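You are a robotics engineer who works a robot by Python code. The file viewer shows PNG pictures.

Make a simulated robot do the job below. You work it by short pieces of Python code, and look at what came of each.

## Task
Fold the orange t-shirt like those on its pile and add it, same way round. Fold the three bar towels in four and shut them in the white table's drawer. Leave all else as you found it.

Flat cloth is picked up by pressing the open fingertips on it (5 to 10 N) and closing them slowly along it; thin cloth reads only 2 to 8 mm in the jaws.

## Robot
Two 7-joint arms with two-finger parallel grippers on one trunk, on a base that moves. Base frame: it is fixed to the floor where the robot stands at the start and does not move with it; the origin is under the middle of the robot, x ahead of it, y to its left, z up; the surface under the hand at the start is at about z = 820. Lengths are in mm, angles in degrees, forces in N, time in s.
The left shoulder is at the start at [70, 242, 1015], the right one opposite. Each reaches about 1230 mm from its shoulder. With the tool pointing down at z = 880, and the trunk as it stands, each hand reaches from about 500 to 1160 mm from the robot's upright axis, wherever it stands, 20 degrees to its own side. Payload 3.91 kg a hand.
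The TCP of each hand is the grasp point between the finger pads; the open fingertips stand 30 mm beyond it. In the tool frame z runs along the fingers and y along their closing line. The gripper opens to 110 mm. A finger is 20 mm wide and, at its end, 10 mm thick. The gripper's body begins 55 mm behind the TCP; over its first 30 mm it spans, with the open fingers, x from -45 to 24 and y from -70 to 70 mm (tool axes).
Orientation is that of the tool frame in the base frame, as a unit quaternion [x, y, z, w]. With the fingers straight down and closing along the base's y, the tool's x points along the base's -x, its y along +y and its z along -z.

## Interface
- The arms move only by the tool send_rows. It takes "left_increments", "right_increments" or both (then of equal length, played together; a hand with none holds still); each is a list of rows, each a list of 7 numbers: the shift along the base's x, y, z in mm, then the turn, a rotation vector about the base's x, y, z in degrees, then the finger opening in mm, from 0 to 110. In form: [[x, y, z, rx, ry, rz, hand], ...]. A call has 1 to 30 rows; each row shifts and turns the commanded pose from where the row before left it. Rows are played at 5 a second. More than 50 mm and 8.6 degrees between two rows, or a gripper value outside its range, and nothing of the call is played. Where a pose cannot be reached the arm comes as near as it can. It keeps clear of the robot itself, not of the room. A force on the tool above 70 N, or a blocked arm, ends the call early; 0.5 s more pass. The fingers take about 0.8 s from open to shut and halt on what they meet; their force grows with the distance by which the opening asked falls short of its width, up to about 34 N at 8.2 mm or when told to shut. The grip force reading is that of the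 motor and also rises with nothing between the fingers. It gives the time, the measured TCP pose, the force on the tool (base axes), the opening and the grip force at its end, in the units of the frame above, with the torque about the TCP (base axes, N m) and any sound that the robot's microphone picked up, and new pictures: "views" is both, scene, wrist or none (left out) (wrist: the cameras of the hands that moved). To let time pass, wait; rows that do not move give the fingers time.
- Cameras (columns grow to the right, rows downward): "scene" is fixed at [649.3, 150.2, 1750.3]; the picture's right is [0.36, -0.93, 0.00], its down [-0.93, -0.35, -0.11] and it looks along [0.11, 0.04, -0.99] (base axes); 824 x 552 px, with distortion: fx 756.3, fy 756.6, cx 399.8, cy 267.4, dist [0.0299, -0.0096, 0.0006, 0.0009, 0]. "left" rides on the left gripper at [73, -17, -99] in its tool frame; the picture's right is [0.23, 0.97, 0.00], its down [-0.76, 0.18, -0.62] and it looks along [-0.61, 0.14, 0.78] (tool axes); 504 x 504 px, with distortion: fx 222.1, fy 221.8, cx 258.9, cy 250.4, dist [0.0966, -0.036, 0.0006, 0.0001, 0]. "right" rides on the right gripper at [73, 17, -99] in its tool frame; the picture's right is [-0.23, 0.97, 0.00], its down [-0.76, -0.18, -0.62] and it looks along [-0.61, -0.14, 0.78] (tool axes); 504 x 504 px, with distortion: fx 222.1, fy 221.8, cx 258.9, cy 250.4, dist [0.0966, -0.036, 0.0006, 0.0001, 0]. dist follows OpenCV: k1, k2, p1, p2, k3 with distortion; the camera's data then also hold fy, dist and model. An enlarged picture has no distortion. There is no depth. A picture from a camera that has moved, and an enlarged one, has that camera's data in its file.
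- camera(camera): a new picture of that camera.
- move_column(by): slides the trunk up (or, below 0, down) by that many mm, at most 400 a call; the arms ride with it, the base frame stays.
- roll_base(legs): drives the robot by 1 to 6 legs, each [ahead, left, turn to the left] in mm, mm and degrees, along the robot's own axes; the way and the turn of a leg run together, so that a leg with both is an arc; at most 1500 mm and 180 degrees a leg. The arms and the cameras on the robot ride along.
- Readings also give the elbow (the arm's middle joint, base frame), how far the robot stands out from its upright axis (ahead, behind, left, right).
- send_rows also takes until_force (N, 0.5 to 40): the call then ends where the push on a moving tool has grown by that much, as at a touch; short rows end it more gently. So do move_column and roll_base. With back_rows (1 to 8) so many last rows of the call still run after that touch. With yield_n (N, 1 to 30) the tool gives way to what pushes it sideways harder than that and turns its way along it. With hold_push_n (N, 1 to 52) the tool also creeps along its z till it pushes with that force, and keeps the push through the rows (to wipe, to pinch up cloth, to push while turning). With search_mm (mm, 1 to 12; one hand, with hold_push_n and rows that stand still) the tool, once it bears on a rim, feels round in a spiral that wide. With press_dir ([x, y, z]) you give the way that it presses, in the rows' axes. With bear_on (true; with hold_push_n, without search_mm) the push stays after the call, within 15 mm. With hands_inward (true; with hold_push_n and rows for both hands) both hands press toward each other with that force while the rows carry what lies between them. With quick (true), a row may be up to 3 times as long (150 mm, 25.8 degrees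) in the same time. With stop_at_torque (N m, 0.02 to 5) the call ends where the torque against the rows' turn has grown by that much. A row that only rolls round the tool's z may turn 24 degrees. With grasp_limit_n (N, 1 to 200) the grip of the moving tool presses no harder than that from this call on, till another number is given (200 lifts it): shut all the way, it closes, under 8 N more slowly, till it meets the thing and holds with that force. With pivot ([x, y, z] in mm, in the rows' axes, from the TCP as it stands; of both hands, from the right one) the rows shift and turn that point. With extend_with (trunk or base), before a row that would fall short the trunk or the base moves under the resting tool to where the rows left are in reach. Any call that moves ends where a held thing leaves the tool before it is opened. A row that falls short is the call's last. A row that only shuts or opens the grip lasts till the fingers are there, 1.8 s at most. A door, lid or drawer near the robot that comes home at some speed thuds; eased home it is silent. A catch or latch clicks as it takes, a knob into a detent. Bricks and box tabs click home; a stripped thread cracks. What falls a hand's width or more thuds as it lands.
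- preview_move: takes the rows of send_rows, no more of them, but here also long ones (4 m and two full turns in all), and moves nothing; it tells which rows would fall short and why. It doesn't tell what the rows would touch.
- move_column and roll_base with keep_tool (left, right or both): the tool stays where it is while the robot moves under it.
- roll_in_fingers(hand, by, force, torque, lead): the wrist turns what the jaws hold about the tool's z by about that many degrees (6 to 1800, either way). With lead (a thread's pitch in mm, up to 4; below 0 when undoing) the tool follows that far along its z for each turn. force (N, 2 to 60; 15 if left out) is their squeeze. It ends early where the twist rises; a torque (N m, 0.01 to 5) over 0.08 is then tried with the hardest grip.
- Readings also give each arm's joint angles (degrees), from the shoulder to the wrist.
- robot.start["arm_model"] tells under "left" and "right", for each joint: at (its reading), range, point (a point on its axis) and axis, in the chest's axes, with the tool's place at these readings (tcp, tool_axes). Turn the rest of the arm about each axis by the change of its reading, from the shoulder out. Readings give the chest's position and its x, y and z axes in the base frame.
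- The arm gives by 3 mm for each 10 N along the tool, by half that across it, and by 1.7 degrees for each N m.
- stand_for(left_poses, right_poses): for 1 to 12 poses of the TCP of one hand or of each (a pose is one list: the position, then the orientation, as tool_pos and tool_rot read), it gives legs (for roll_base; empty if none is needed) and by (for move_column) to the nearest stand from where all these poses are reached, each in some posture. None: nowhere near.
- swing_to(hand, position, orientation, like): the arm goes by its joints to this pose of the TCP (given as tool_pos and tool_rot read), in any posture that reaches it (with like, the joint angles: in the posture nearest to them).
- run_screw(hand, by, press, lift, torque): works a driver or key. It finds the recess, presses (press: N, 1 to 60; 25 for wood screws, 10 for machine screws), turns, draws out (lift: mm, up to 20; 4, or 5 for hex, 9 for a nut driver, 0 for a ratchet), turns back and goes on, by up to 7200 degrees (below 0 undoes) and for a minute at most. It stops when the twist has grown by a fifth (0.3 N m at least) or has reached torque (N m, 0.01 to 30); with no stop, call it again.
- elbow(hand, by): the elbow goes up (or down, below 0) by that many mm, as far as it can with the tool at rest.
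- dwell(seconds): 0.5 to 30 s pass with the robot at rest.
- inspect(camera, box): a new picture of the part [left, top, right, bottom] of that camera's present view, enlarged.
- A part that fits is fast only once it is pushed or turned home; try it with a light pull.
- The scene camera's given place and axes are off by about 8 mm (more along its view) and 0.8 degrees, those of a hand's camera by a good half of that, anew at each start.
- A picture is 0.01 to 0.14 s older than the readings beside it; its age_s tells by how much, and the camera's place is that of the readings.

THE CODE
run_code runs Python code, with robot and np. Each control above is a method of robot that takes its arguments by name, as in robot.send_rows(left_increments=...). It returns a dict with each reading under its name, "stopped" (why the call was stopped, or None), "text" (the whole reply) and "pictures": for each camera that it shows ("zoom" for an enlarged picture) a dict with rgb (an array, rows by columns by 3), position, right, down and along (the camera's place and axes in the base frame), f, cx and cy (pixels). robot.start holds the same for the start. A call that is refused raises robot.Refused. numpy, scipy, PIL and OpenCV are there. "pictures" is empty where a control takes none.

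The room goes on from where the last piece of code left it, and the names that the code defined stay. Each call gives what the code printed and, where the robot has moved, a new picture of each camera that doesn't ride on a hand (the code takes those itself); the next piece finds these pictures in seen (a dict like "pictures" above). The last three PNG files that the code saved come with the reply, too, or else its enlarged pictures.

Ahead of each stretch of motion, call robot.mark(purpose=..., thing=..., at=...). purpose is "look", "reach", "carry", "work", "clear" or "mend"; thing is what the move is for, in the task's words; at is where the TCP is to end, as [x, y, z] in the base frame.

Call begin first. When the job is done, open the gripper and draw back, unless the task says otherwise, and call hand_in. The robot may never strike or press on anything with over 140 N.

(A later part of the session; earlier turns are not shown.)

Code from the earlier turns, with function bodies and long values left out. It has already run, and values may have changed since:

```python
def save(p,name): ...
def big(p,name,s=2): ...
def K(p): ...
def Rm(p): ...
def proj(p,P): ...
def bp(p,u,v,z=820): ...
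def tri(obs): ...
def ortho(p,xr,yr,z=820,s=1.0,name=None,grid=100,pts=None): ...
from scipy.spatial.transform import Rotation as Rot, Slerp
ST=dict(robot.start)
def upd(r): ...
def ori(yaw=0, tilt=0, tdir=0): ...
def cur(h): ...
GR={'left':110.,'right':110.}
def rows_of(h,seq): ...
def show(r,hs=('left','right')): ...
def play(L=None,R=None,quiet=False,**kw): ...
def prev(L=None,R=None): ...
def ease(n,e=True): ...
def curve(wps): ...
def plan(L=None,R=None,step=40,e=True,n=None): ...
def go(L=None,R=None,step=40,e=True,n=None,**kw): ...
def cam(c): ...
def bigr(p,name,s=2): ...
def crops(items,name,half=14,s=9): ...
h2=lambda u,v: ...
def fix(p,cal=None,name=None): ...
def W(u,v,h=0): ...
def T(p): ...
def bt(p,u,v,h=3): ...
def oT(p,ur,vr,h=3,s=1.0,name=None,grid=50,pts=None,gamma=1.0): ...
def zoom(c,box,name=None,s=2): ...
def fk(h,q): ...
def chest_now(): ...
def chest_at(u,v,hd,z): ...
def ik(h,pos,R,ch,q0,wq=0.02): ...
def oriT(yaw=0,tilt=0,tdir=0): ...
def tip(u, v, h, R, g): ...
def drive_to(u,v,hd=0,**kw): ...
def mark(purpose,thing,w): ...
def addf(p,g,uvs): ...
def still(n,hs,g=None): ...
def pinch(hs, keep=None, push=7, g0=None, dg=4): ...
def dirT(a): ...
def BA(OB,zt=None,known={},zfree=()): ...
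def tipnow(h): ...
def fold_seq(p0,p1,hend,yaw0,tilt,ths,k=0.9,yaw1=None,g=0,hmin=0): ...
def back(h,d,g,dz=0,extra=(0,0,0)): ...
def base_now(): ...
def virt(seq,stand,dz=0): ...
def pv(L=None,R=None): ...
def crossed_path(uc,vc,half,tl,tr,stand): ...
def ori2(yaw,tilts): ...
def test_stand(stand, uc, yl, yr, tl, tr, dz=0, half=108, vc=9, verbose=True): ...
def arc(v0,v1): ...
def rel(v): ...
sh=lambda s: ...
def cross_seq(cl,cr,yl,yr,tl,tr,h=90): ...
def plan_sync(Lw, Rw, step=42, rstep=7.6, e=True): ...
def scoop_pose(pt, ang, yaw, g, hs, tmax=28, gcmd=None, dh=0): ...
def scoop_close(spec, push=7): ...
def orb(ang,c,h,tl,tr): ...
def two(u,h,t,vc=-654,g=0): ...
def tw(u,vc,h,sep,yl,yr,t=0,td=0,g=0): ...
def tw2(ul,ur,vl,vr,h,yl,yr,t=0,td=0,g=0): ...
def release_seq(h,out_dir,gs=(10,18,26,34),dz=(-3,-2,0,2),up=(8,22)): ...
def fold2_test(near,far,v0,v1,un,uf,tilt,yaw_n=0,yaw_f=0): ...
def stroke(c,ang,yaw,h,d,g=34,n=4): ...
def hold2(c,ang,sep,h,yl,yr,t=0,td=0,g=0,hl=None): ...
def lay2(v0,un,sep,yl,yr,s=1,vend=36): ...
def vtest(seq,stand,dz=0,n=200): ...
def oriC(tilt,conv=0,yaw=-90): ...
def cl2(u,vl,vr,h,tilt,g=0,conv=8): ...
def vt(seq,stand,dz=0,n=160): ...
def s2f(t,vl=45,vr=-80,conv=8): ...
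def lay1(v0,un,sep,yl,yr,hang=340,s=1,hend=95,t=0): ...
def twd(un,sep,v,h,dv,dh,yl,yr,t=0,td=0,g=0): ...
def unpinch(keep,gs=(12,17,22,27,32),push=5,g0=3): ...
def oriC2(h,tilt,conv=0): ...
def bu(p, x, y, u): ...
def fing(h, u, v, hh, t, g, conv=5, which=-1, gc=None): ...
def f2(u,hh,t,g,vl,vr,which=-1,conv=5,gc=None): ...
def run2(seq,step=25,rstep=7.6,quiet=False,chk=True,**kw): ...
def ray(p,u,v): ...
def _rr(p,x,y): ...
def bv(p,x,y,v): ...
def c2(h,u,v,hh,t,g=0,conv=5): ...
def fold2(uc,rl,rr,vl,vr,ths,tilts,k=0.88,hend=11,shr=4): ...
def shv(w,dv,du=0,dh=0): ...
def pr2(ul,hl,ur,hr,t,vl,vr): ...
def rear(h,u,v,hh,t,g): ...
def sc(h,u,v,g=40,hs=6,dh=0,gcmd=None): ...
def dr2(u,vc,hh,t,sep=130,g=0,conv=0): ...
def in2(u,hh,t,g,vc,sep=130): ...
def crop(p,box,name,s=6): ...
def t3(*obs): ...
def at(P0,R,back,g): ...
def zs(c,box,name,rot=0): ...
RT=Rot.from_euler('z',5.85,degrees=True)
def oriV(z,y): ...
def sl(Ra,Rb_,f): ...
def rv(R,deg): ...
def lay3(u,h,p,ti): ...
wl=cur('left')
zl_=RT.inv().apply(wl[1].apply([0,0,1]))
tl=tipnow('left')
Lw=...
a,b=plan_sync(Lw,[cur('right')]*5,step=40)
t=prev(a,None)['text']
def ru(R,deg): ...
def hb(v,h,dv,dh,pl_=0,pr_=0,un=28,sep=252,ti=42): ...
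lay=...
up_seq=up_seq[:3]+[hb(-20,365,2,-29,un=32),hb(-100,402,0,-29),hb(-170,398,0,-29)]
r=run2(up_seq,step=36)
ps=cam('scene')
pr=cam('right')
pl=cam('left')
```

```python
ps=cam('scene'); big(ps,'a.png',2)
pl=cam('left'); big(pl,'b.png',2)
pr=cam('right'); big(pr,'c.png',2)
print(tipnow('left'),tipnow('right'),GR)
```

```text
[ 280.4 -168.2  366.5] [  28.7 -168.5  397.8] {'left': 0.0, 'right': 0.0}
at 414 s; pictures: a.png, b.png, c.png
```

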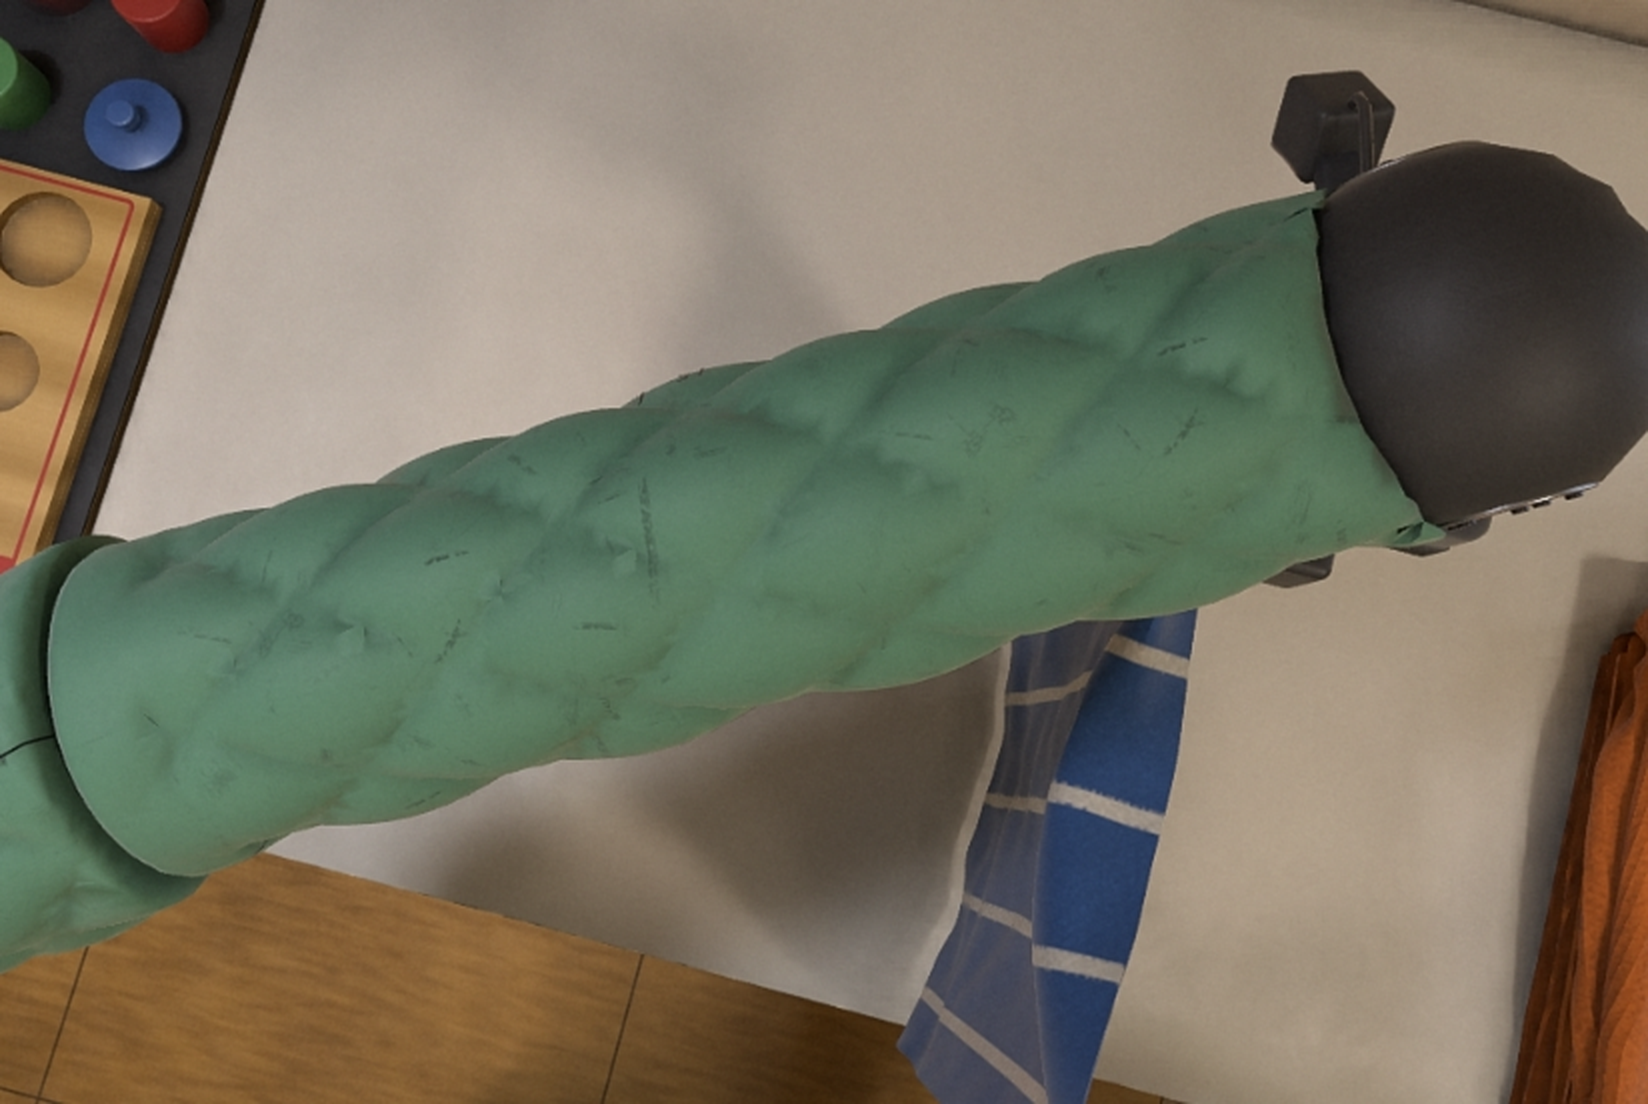

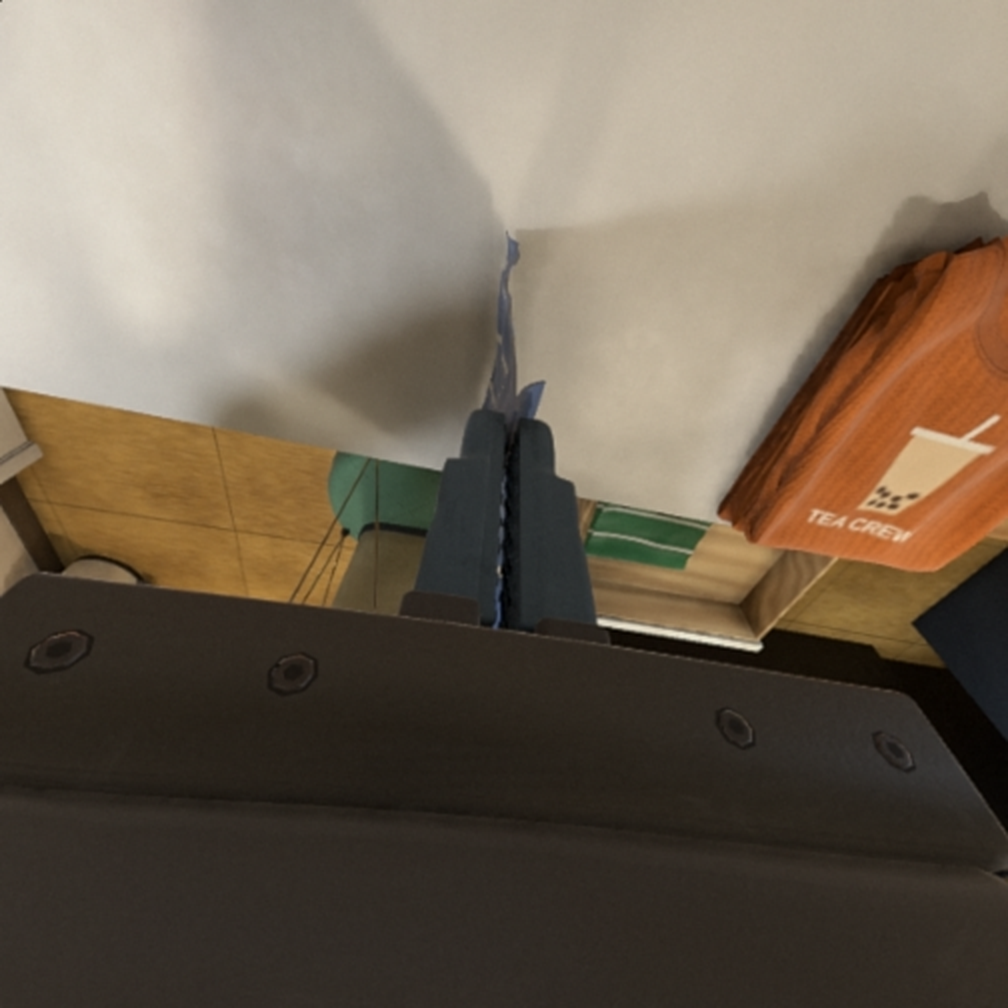

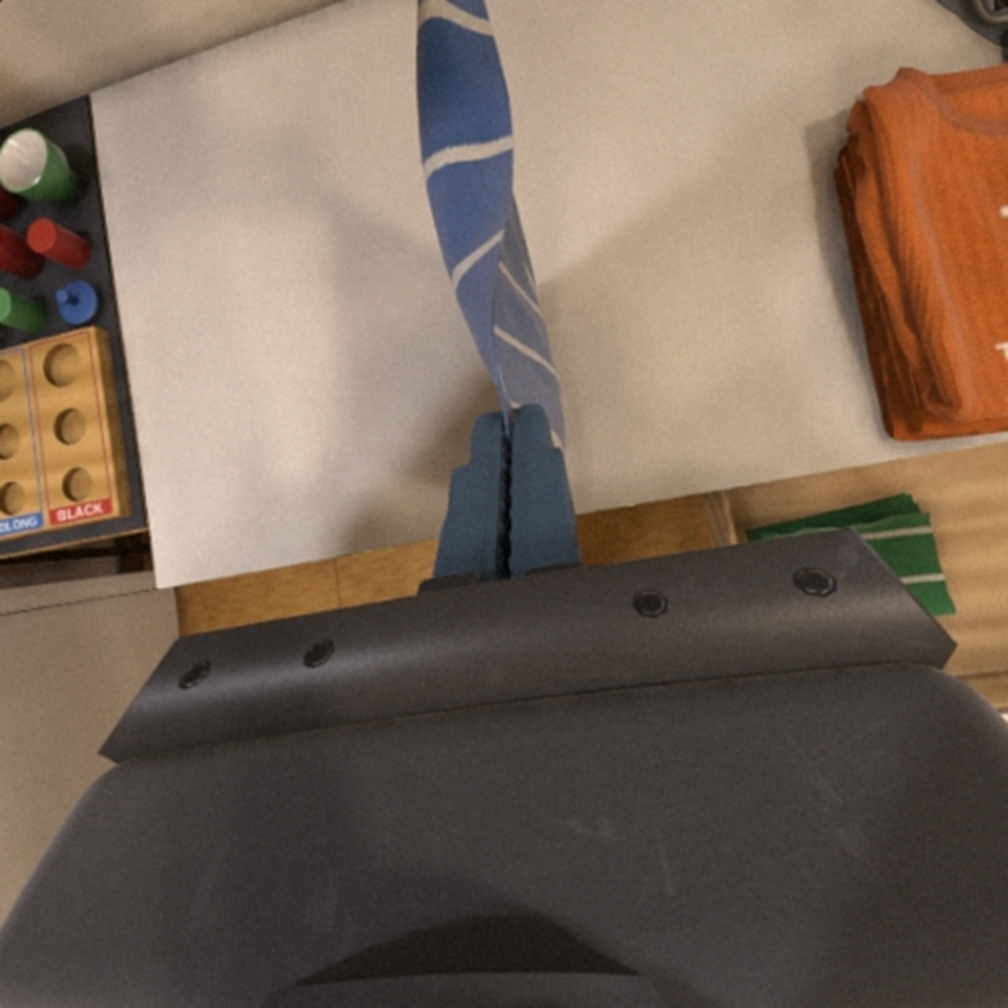

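```python
for h in (20,35,50): print(h,np.round(bt(ps,*h2(899,1046),h=h)),np.round(bt(pl,*h2(507,232),h=h)), np.round(bt(ps,*h2(1011,640),h=h)),np.round(bt(pr,*h2(565,450),h=h)))
print(np.round(bt(ps,*h2(640,955),h=0)),np.round(bt(ps,*h2(900,1026),h=0)),np.round(bt(ps,*h2(262,853),h=0)))
zoom('left',[220,90,300,220],'a.png',2)
zoom('right',[200,60,320,260],'b.png',2)
```

```text
20 [  -7. -154.   20.] [ 284. -159.   20.] [ 238. -162.   20.] [  75. -182.   20.]
35 [  -5. -153.   35.] [ 286. -159.   35.] [ 237. -160.   35.] [  72. -182.   35.]
50 [  -2. -151.   50.] [ 288. -159.   50.] [ 235. -158.   50.] [  70. -182.   50.]
[1. 6. 0.] [   0. -155.    0.] [  2. 240.   0.]
at 414 s; pictures: a.png, b.png
```

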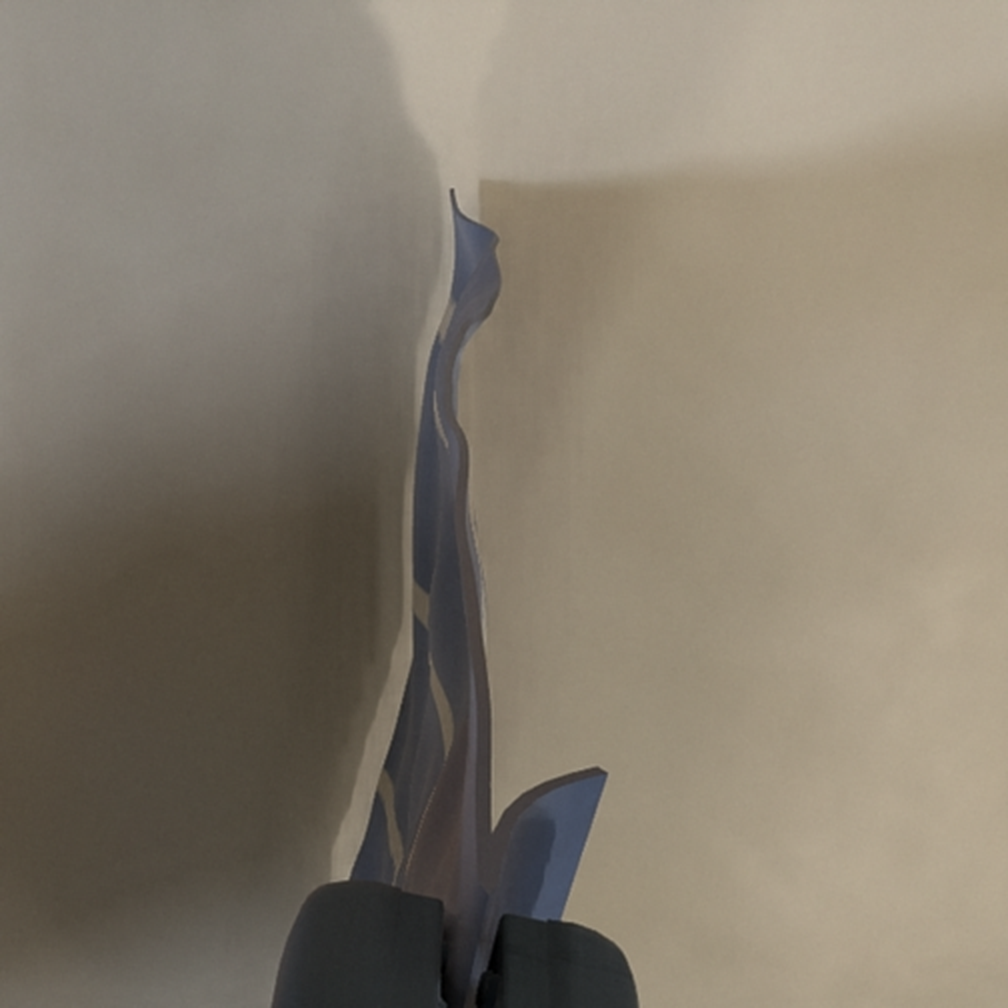

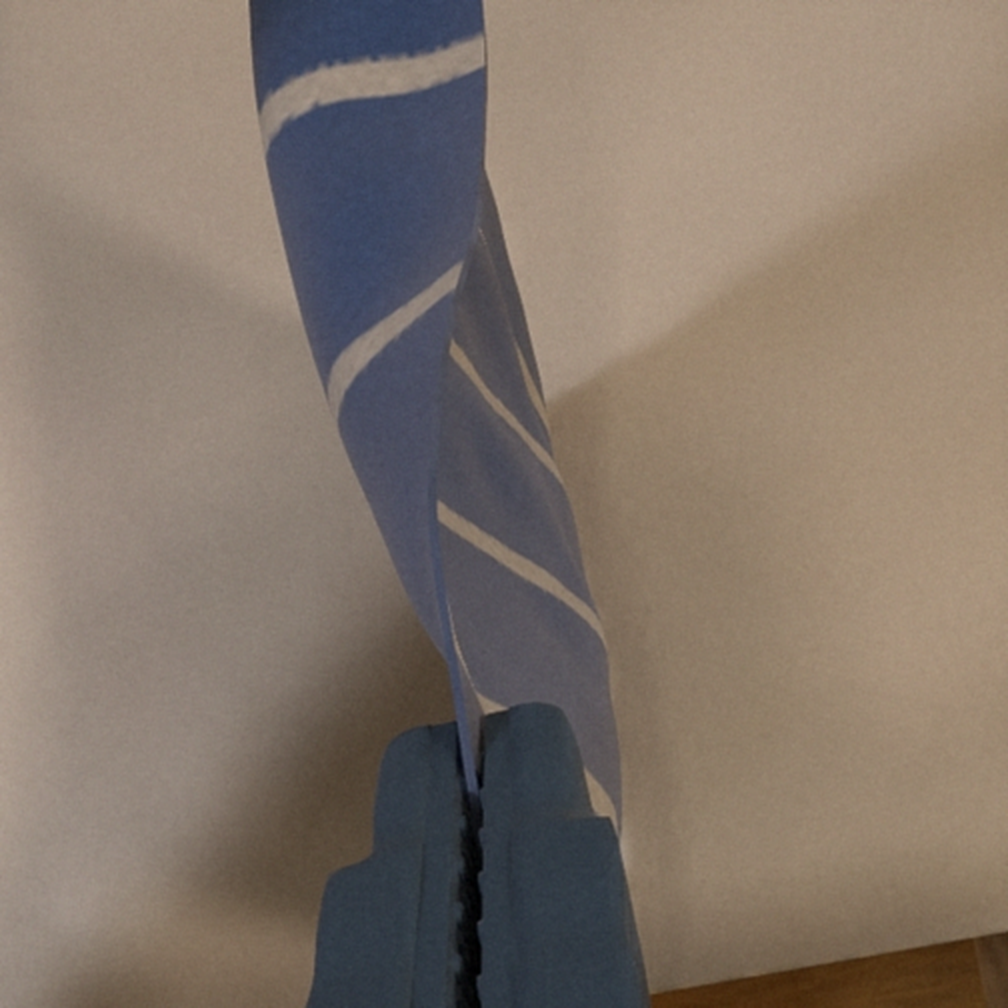

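```python
un=35
lay1=[hb(-135,366,-2,-27,un=un),hb(-75,349,-7,-27,un=un),hb(-15,328,-13,-25,un=un),hb(35,292,-17,-22,un=un)]
mark('work','blue bar towel',lay1[-1][1])
r=run2(lay1,step=22)
ps=cam('scene'); oT(ps,(-60,400),(-300,300),3,2,'a.png')
pl=cam('left'); big(pl,'b.png',2)
pr=cam('right'); big(pr,'c.png',2)
```

```text
t 417.3 stopped None
  left [772.5, 214.7, 1120.4] F [0.1, -0.6, -0.5] open 2.7 gf 5.9 J [94.7, 23.8, -86.0, 79.8, 93.0, -96.4, -123.7] elb [416.0, 573.0, 1262.0]
  right [499.9, 204.1, 1134.5] F [0.6, 0.3, -0.6] open 2.0 gf 34.0 J [94.6, 25.4, -86.1, 129.7, 54.9, -100.9, -80.6] elb [497.0, -292.0, 1261.0]
  >> left joints allow a turn about the tool's z of: [40.0, -300.0] | right joints allow a turn about the tool's z of: [260.0, -110.0] | stops so far: 1
at 418 s; pictures: scene, a.png, b.png, c.png
```

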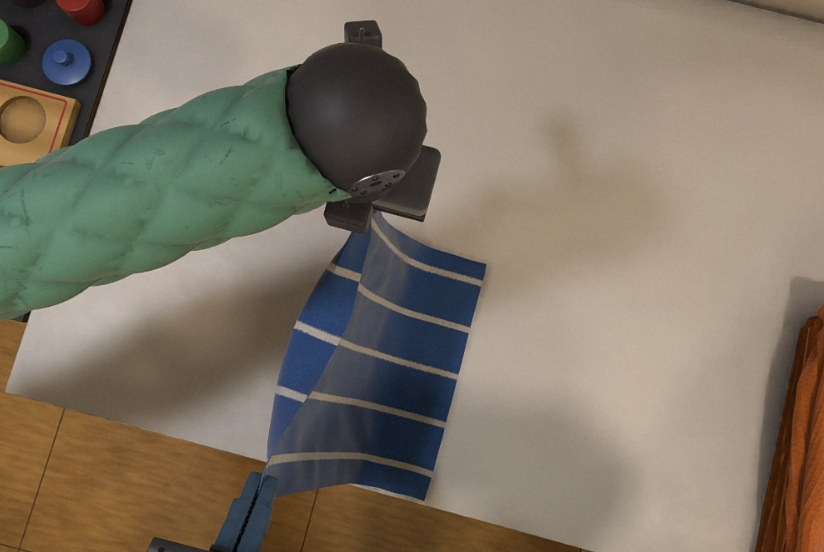

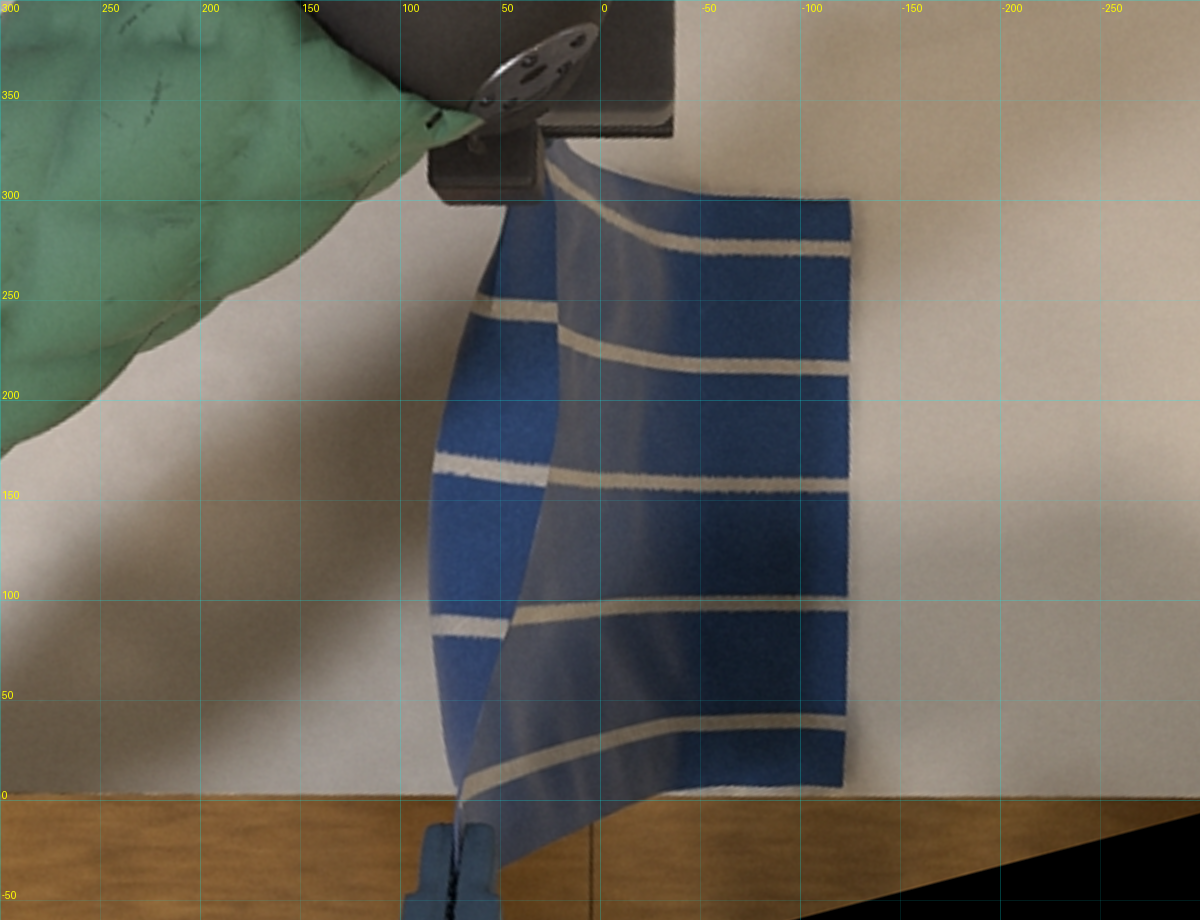

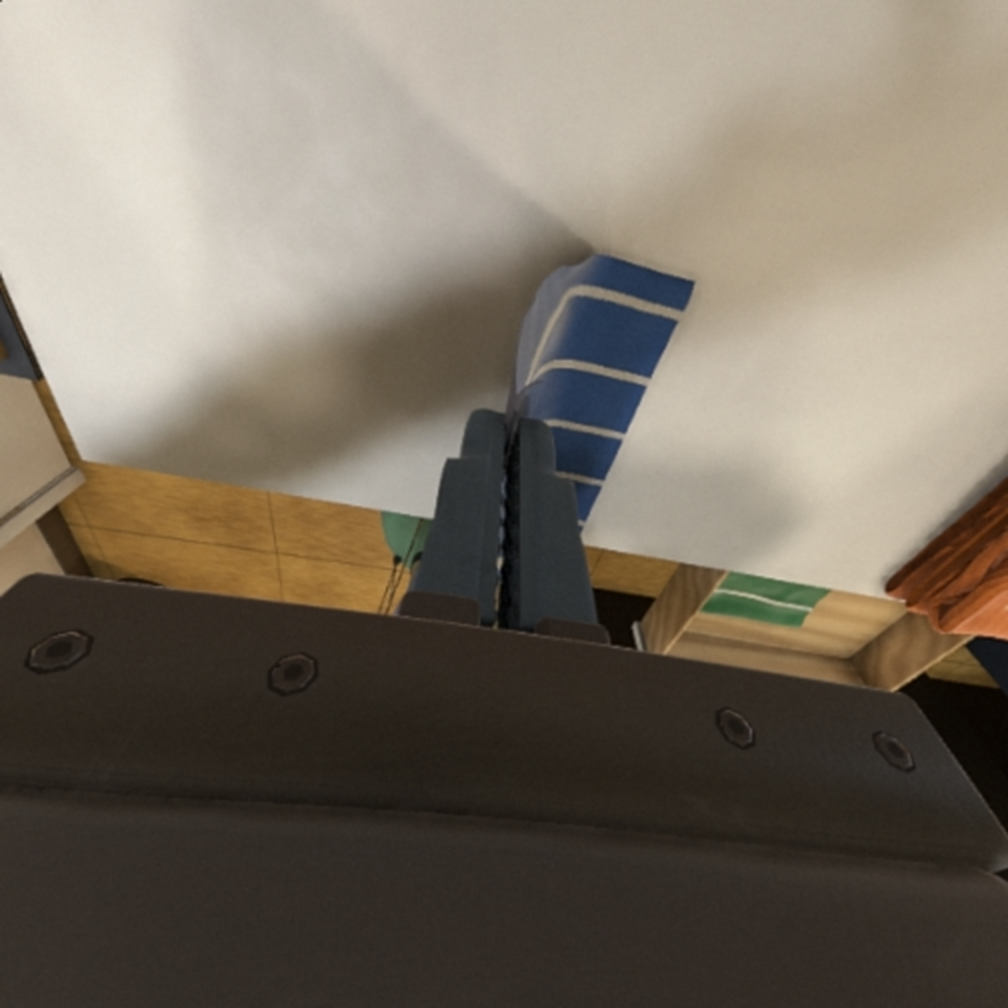

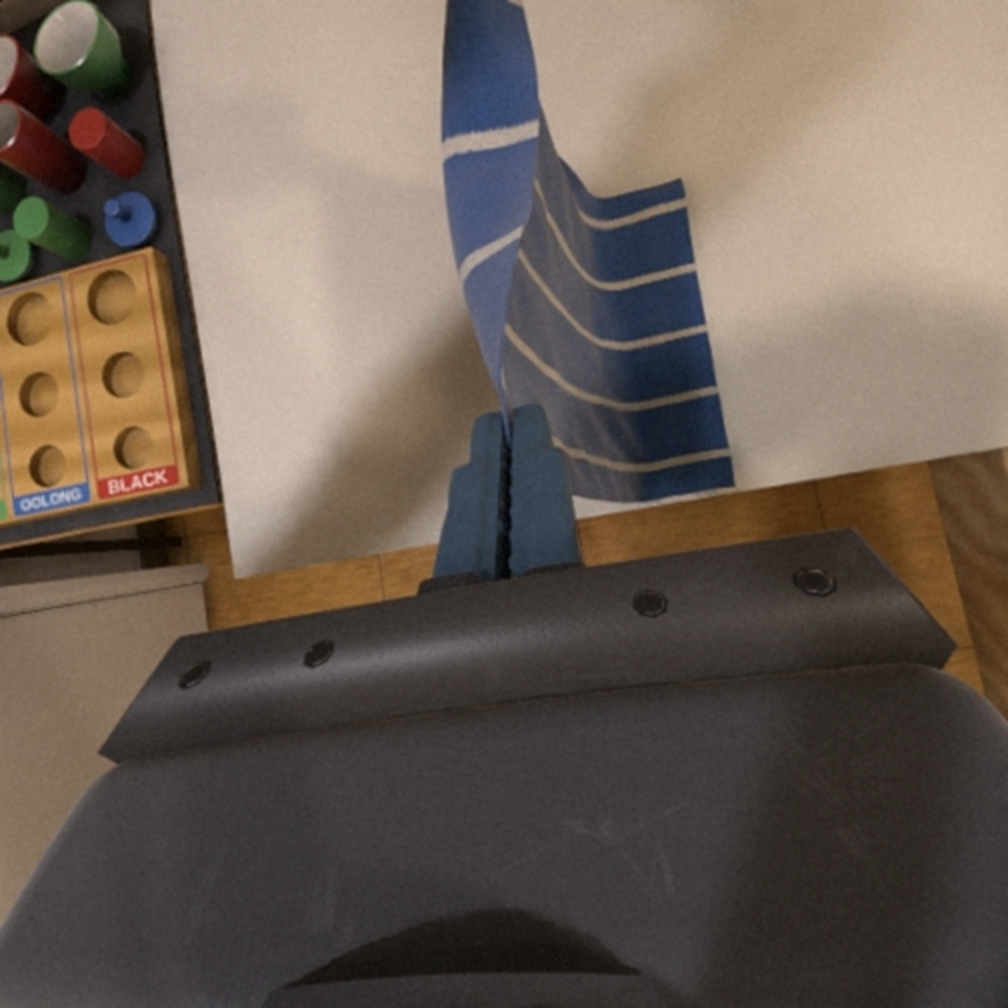

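```python
lay2=[hb(98,224,-17,-22,un=36),hb(146,156,-17,-21,un=36),hb(65,156,0,-27,0,14,un=36),hb(-20,122,16,-21,0,32,un=36),hb(-72,72,25,-11,0,46,un=36),hb(-96,32,28,-2,0,55,un=36)]
mark('work','blue bar towel',lay2[-1][1])
r=run2(lay2,step=24)
ps=cam('scene'); oT(ps,(-60,400),(-300,300),3,2,'a.png')
pl=cam('left'); big(pl,'b.png',2)
pr=cam('right'); big(pr,'c.png',2)
```

```text
t 423.3 stopped None
  left [783.1, 130.3, 879.1] F [0.2, -0.2, -0.2] open 2.7 gf 5.6 J [81.8, 15.7, -92.5, 73.3, 83.2, -83.0, -121.8] elb [440.0, 501.0, 1141.0]
  right [517.6, 56.5, 864.7] F [0.3, 0.2, -0.3] open 2.0 gf 34.5 J [53.1, 57.4, -84.8, 131.0, 2.6, -35.9, -51.1] elb [280.0, -552.0, 1028.0]
  >> left joints allow a turn about the tool's z of: [40.0, -300.0] | right joints allow a turn about the tool's z of: [310.0, -180.0] | stops so far: 1
at 423 s; pictures: scene, a.png, b.png, c.png
```

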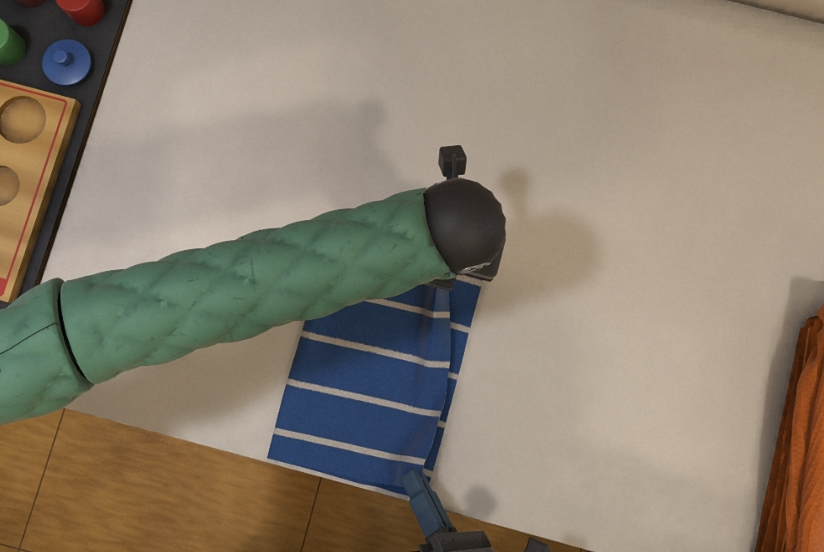

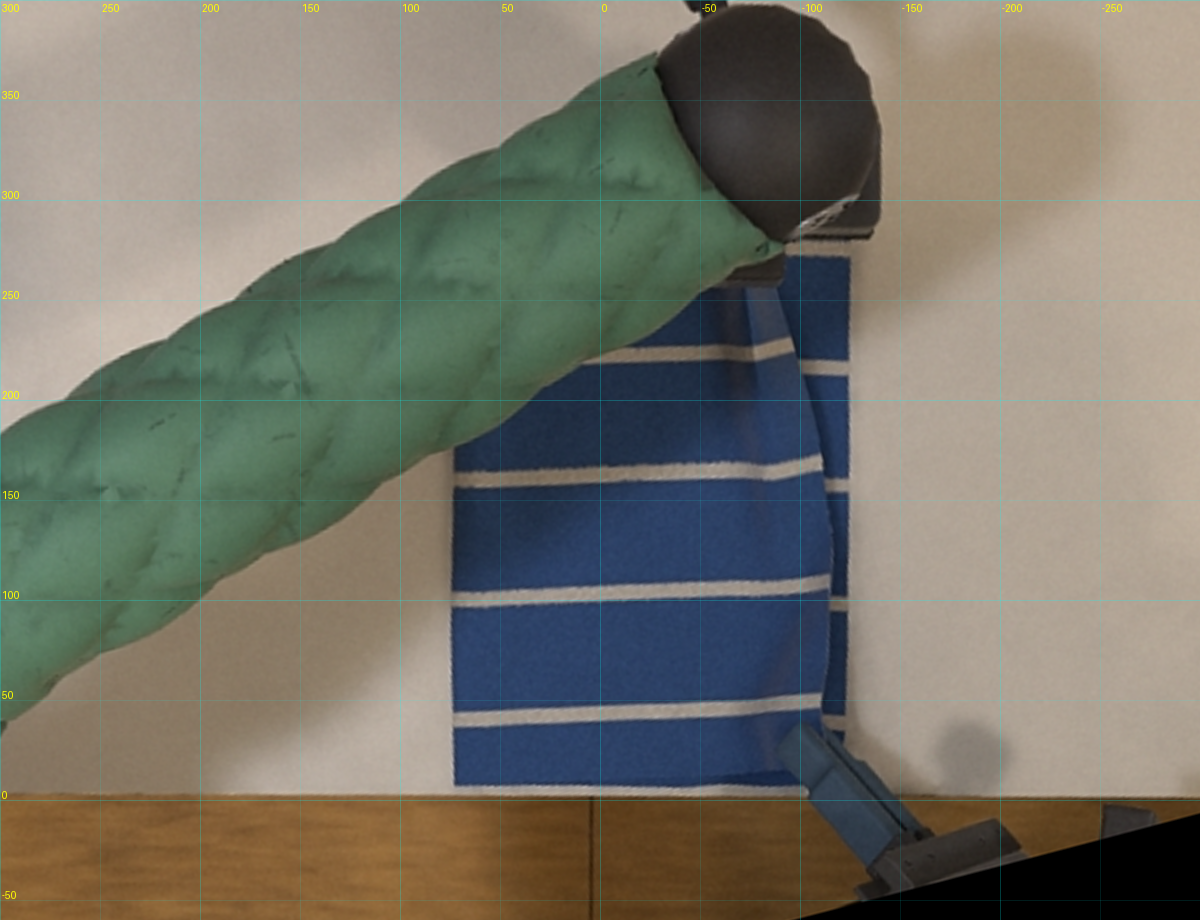

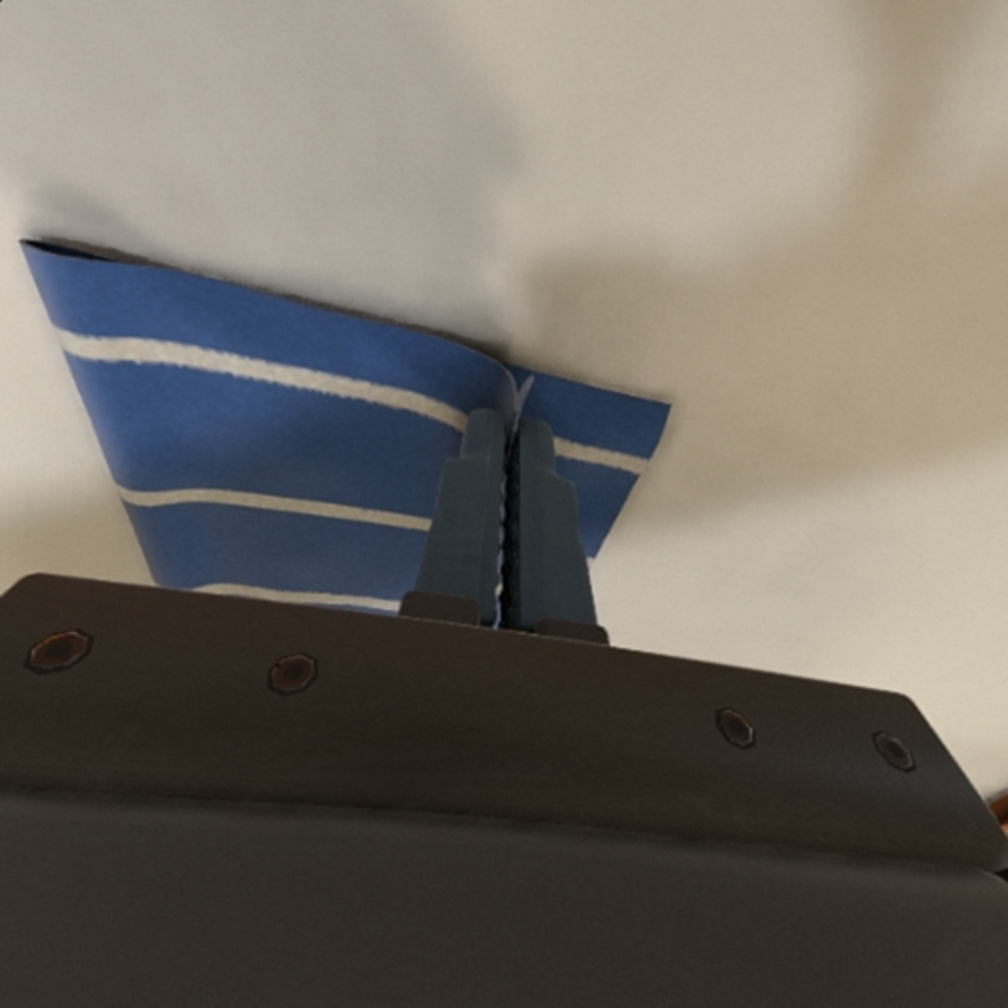

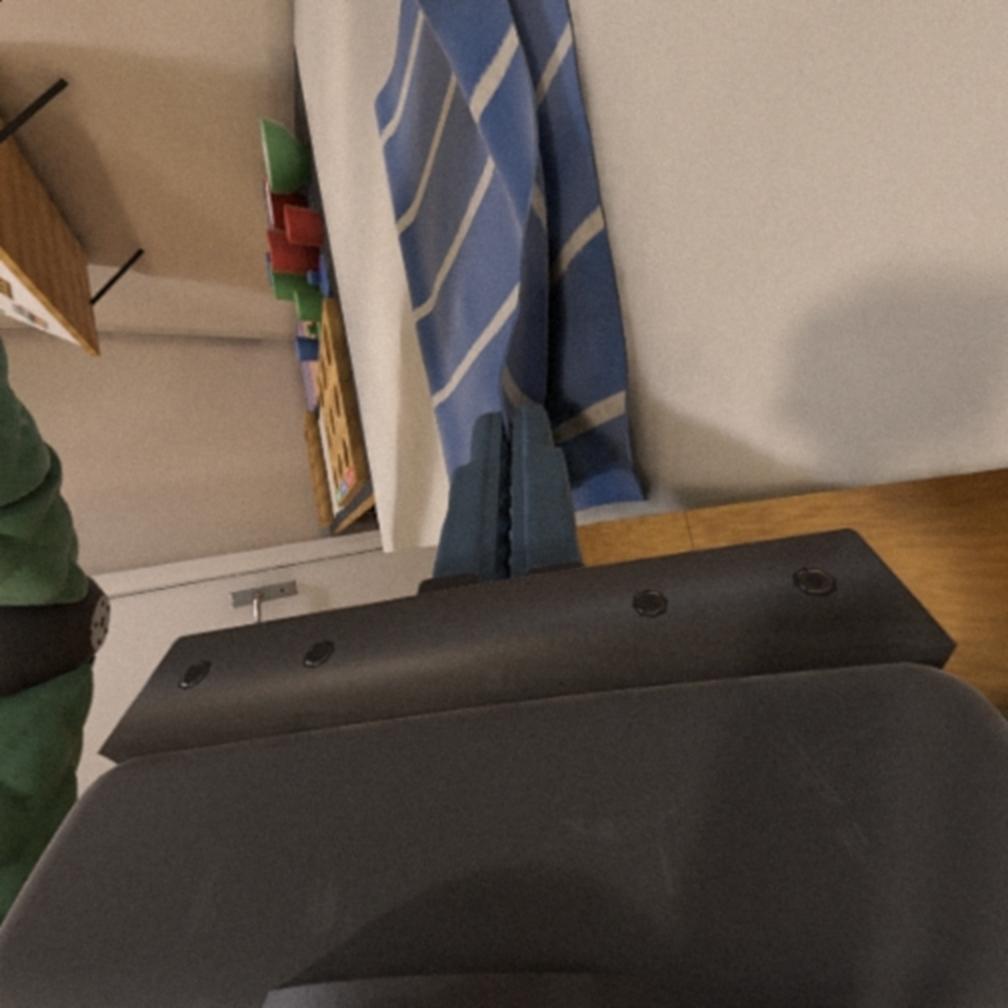

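```python
land=[hb(-108,18,25,-11,0,55,un=27)]
mark('work','blue bar towel',land[-1][1])
r=run2(land,step=12,quiet=True)
r=upd(robot.send_rows(**still(4,['left']),hold_push_n=5)); show(r,['left']); print(tipnow('left'))
ps=cam('scene'); oT(ps,(-60,400),(-300,300),3,2,'a.png')
pl=cam('left'); oT(pl,(200,350),(-160,100),3,4,'b.png')
pr=cam('right'); big(pr,'c.png',2)
```

```text
t 426.0 stopped None
  left [775.2, 114.3, 854.8] F [-0.9, -0.1, 1.5] open 2.7 gf 5.6 J [80.2, 14.7, -92.8, 73.1, 81.9, -81.6, -120.7] elb [441.0, 491.0, 1126.0]
  >> left joints allow a turn about the tool's z of: [50.0, -300.0] | stops so far: 1
[279.  -82.7   4.8]
at 426 s; pictures: scene, a.png, b.png, c.png
```

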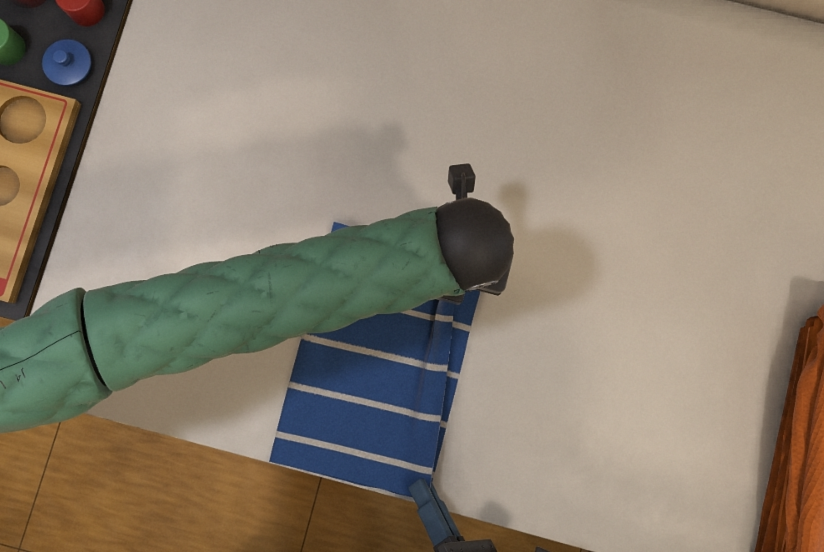

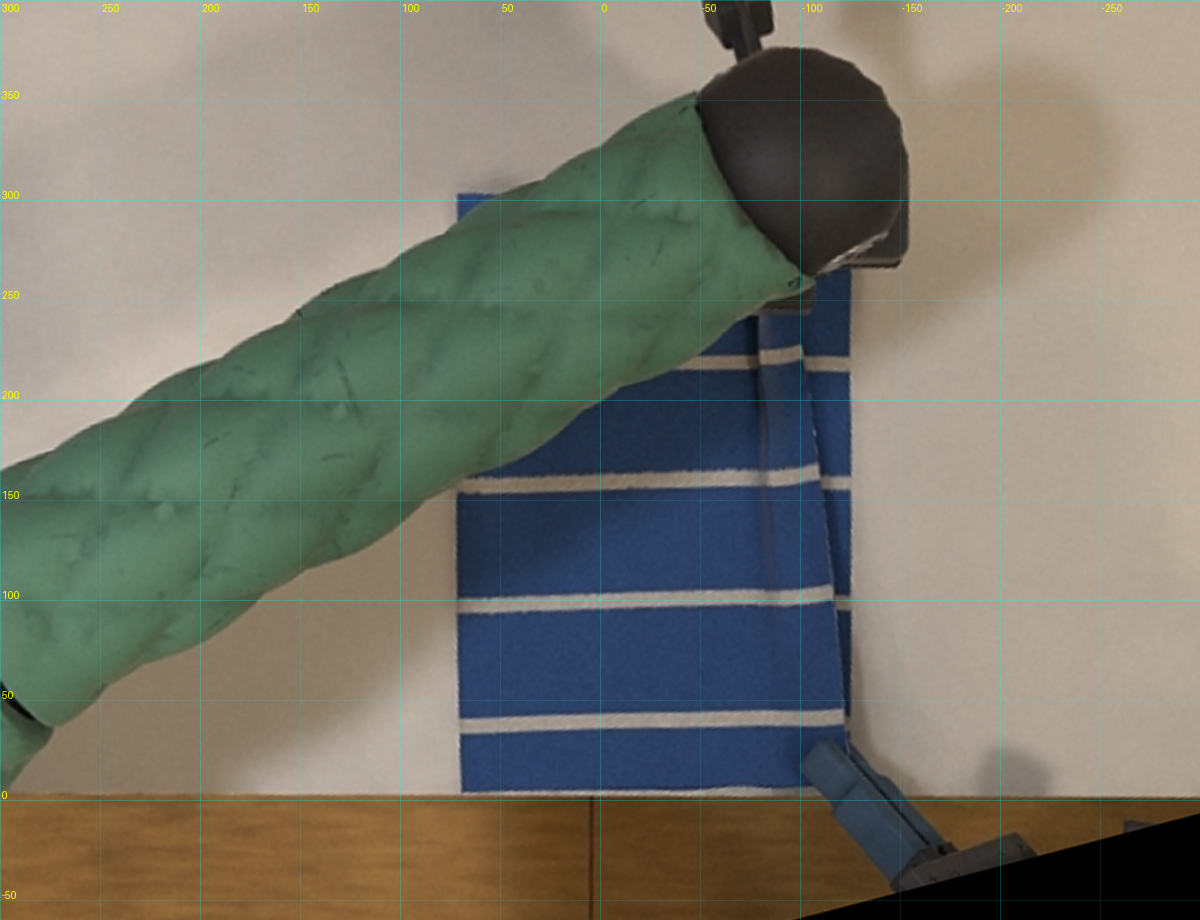

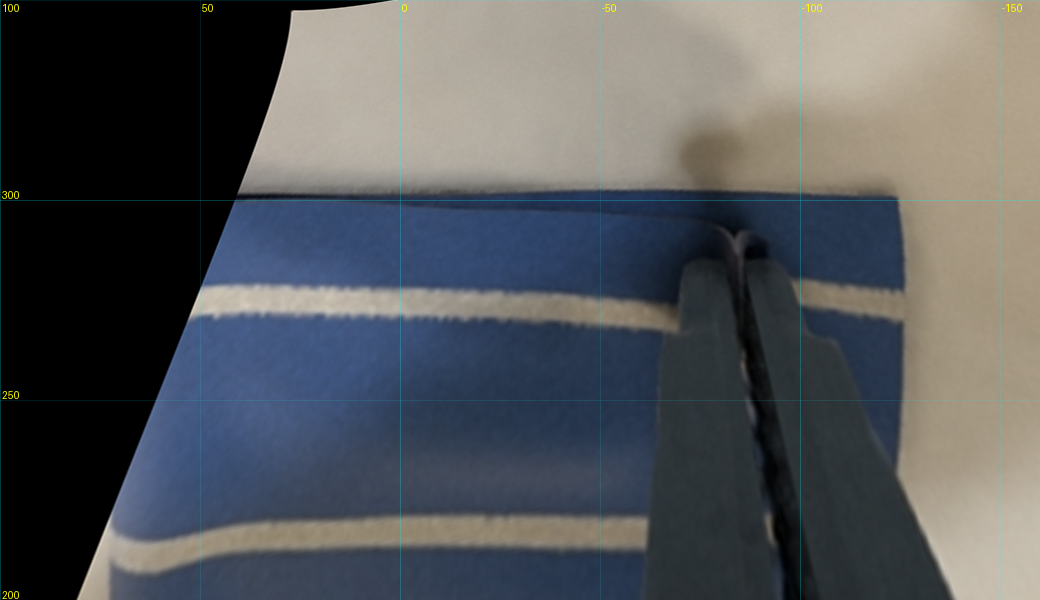

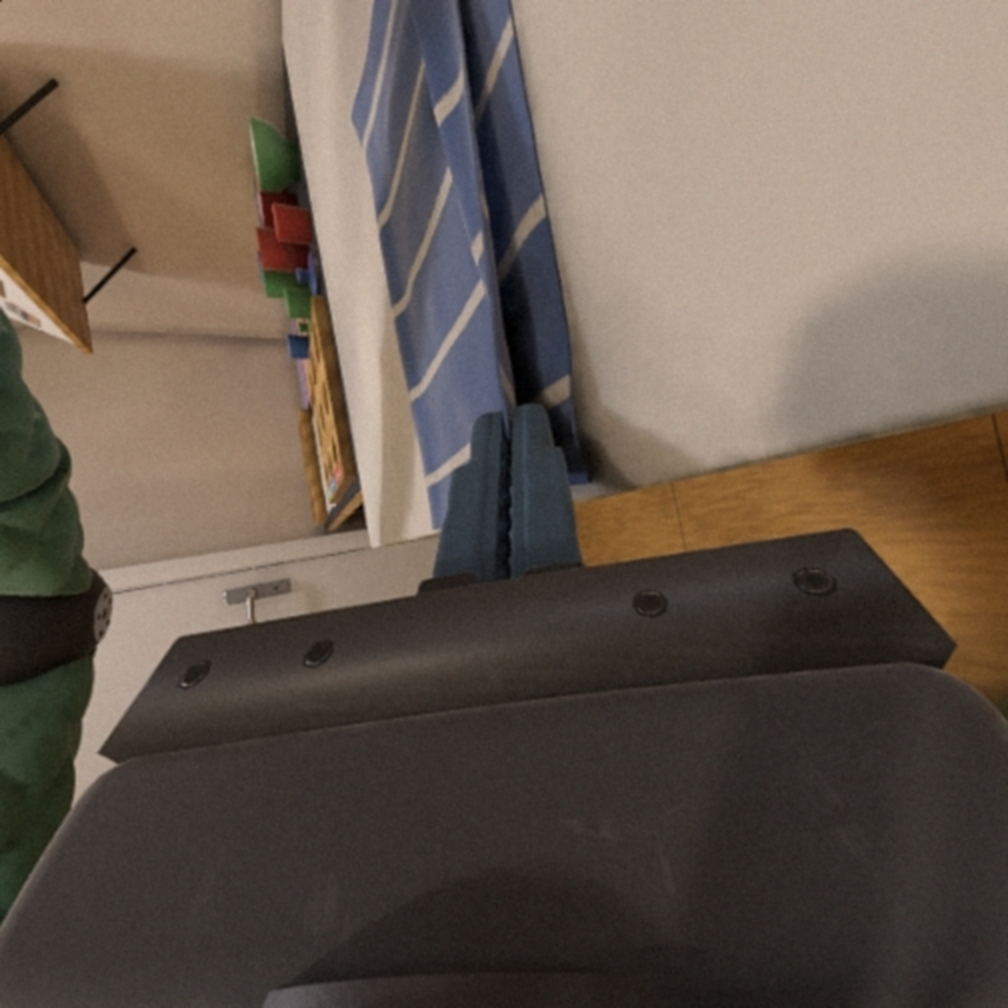

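```python
mark('clear','blue bar towel',W(279,-98,35))
r=unpinch({'left':dirT(90)},gs=(12,17,22,27,32,35)); show(r,['left']); print(tipnow('left'))
ps=cam('scene'); oT(ps,(-60,400),(-300,300),3,2,'a.png')
pl=cam('left'); oT(pl,(200,350),(-160,100),3,4,'b.png')
```

```text
t 428.3 stopped None
  left [777.5, 97.9, 852.8] F [-0.9, -0.1, 5.2] open 34.7 gf 0.5 J [79.9, 13.0, -92.5, 71.5, 81.8, -81.9, -120.9] elb [445.0, 476.0, 1123.0]
  >> left joints allow a turn about the tool's z of: [50.0, -300.0] | stops so far: 1
[279.5 -99.2   2.8]
at 428 s; pictures: scene, a.png, b.png
```

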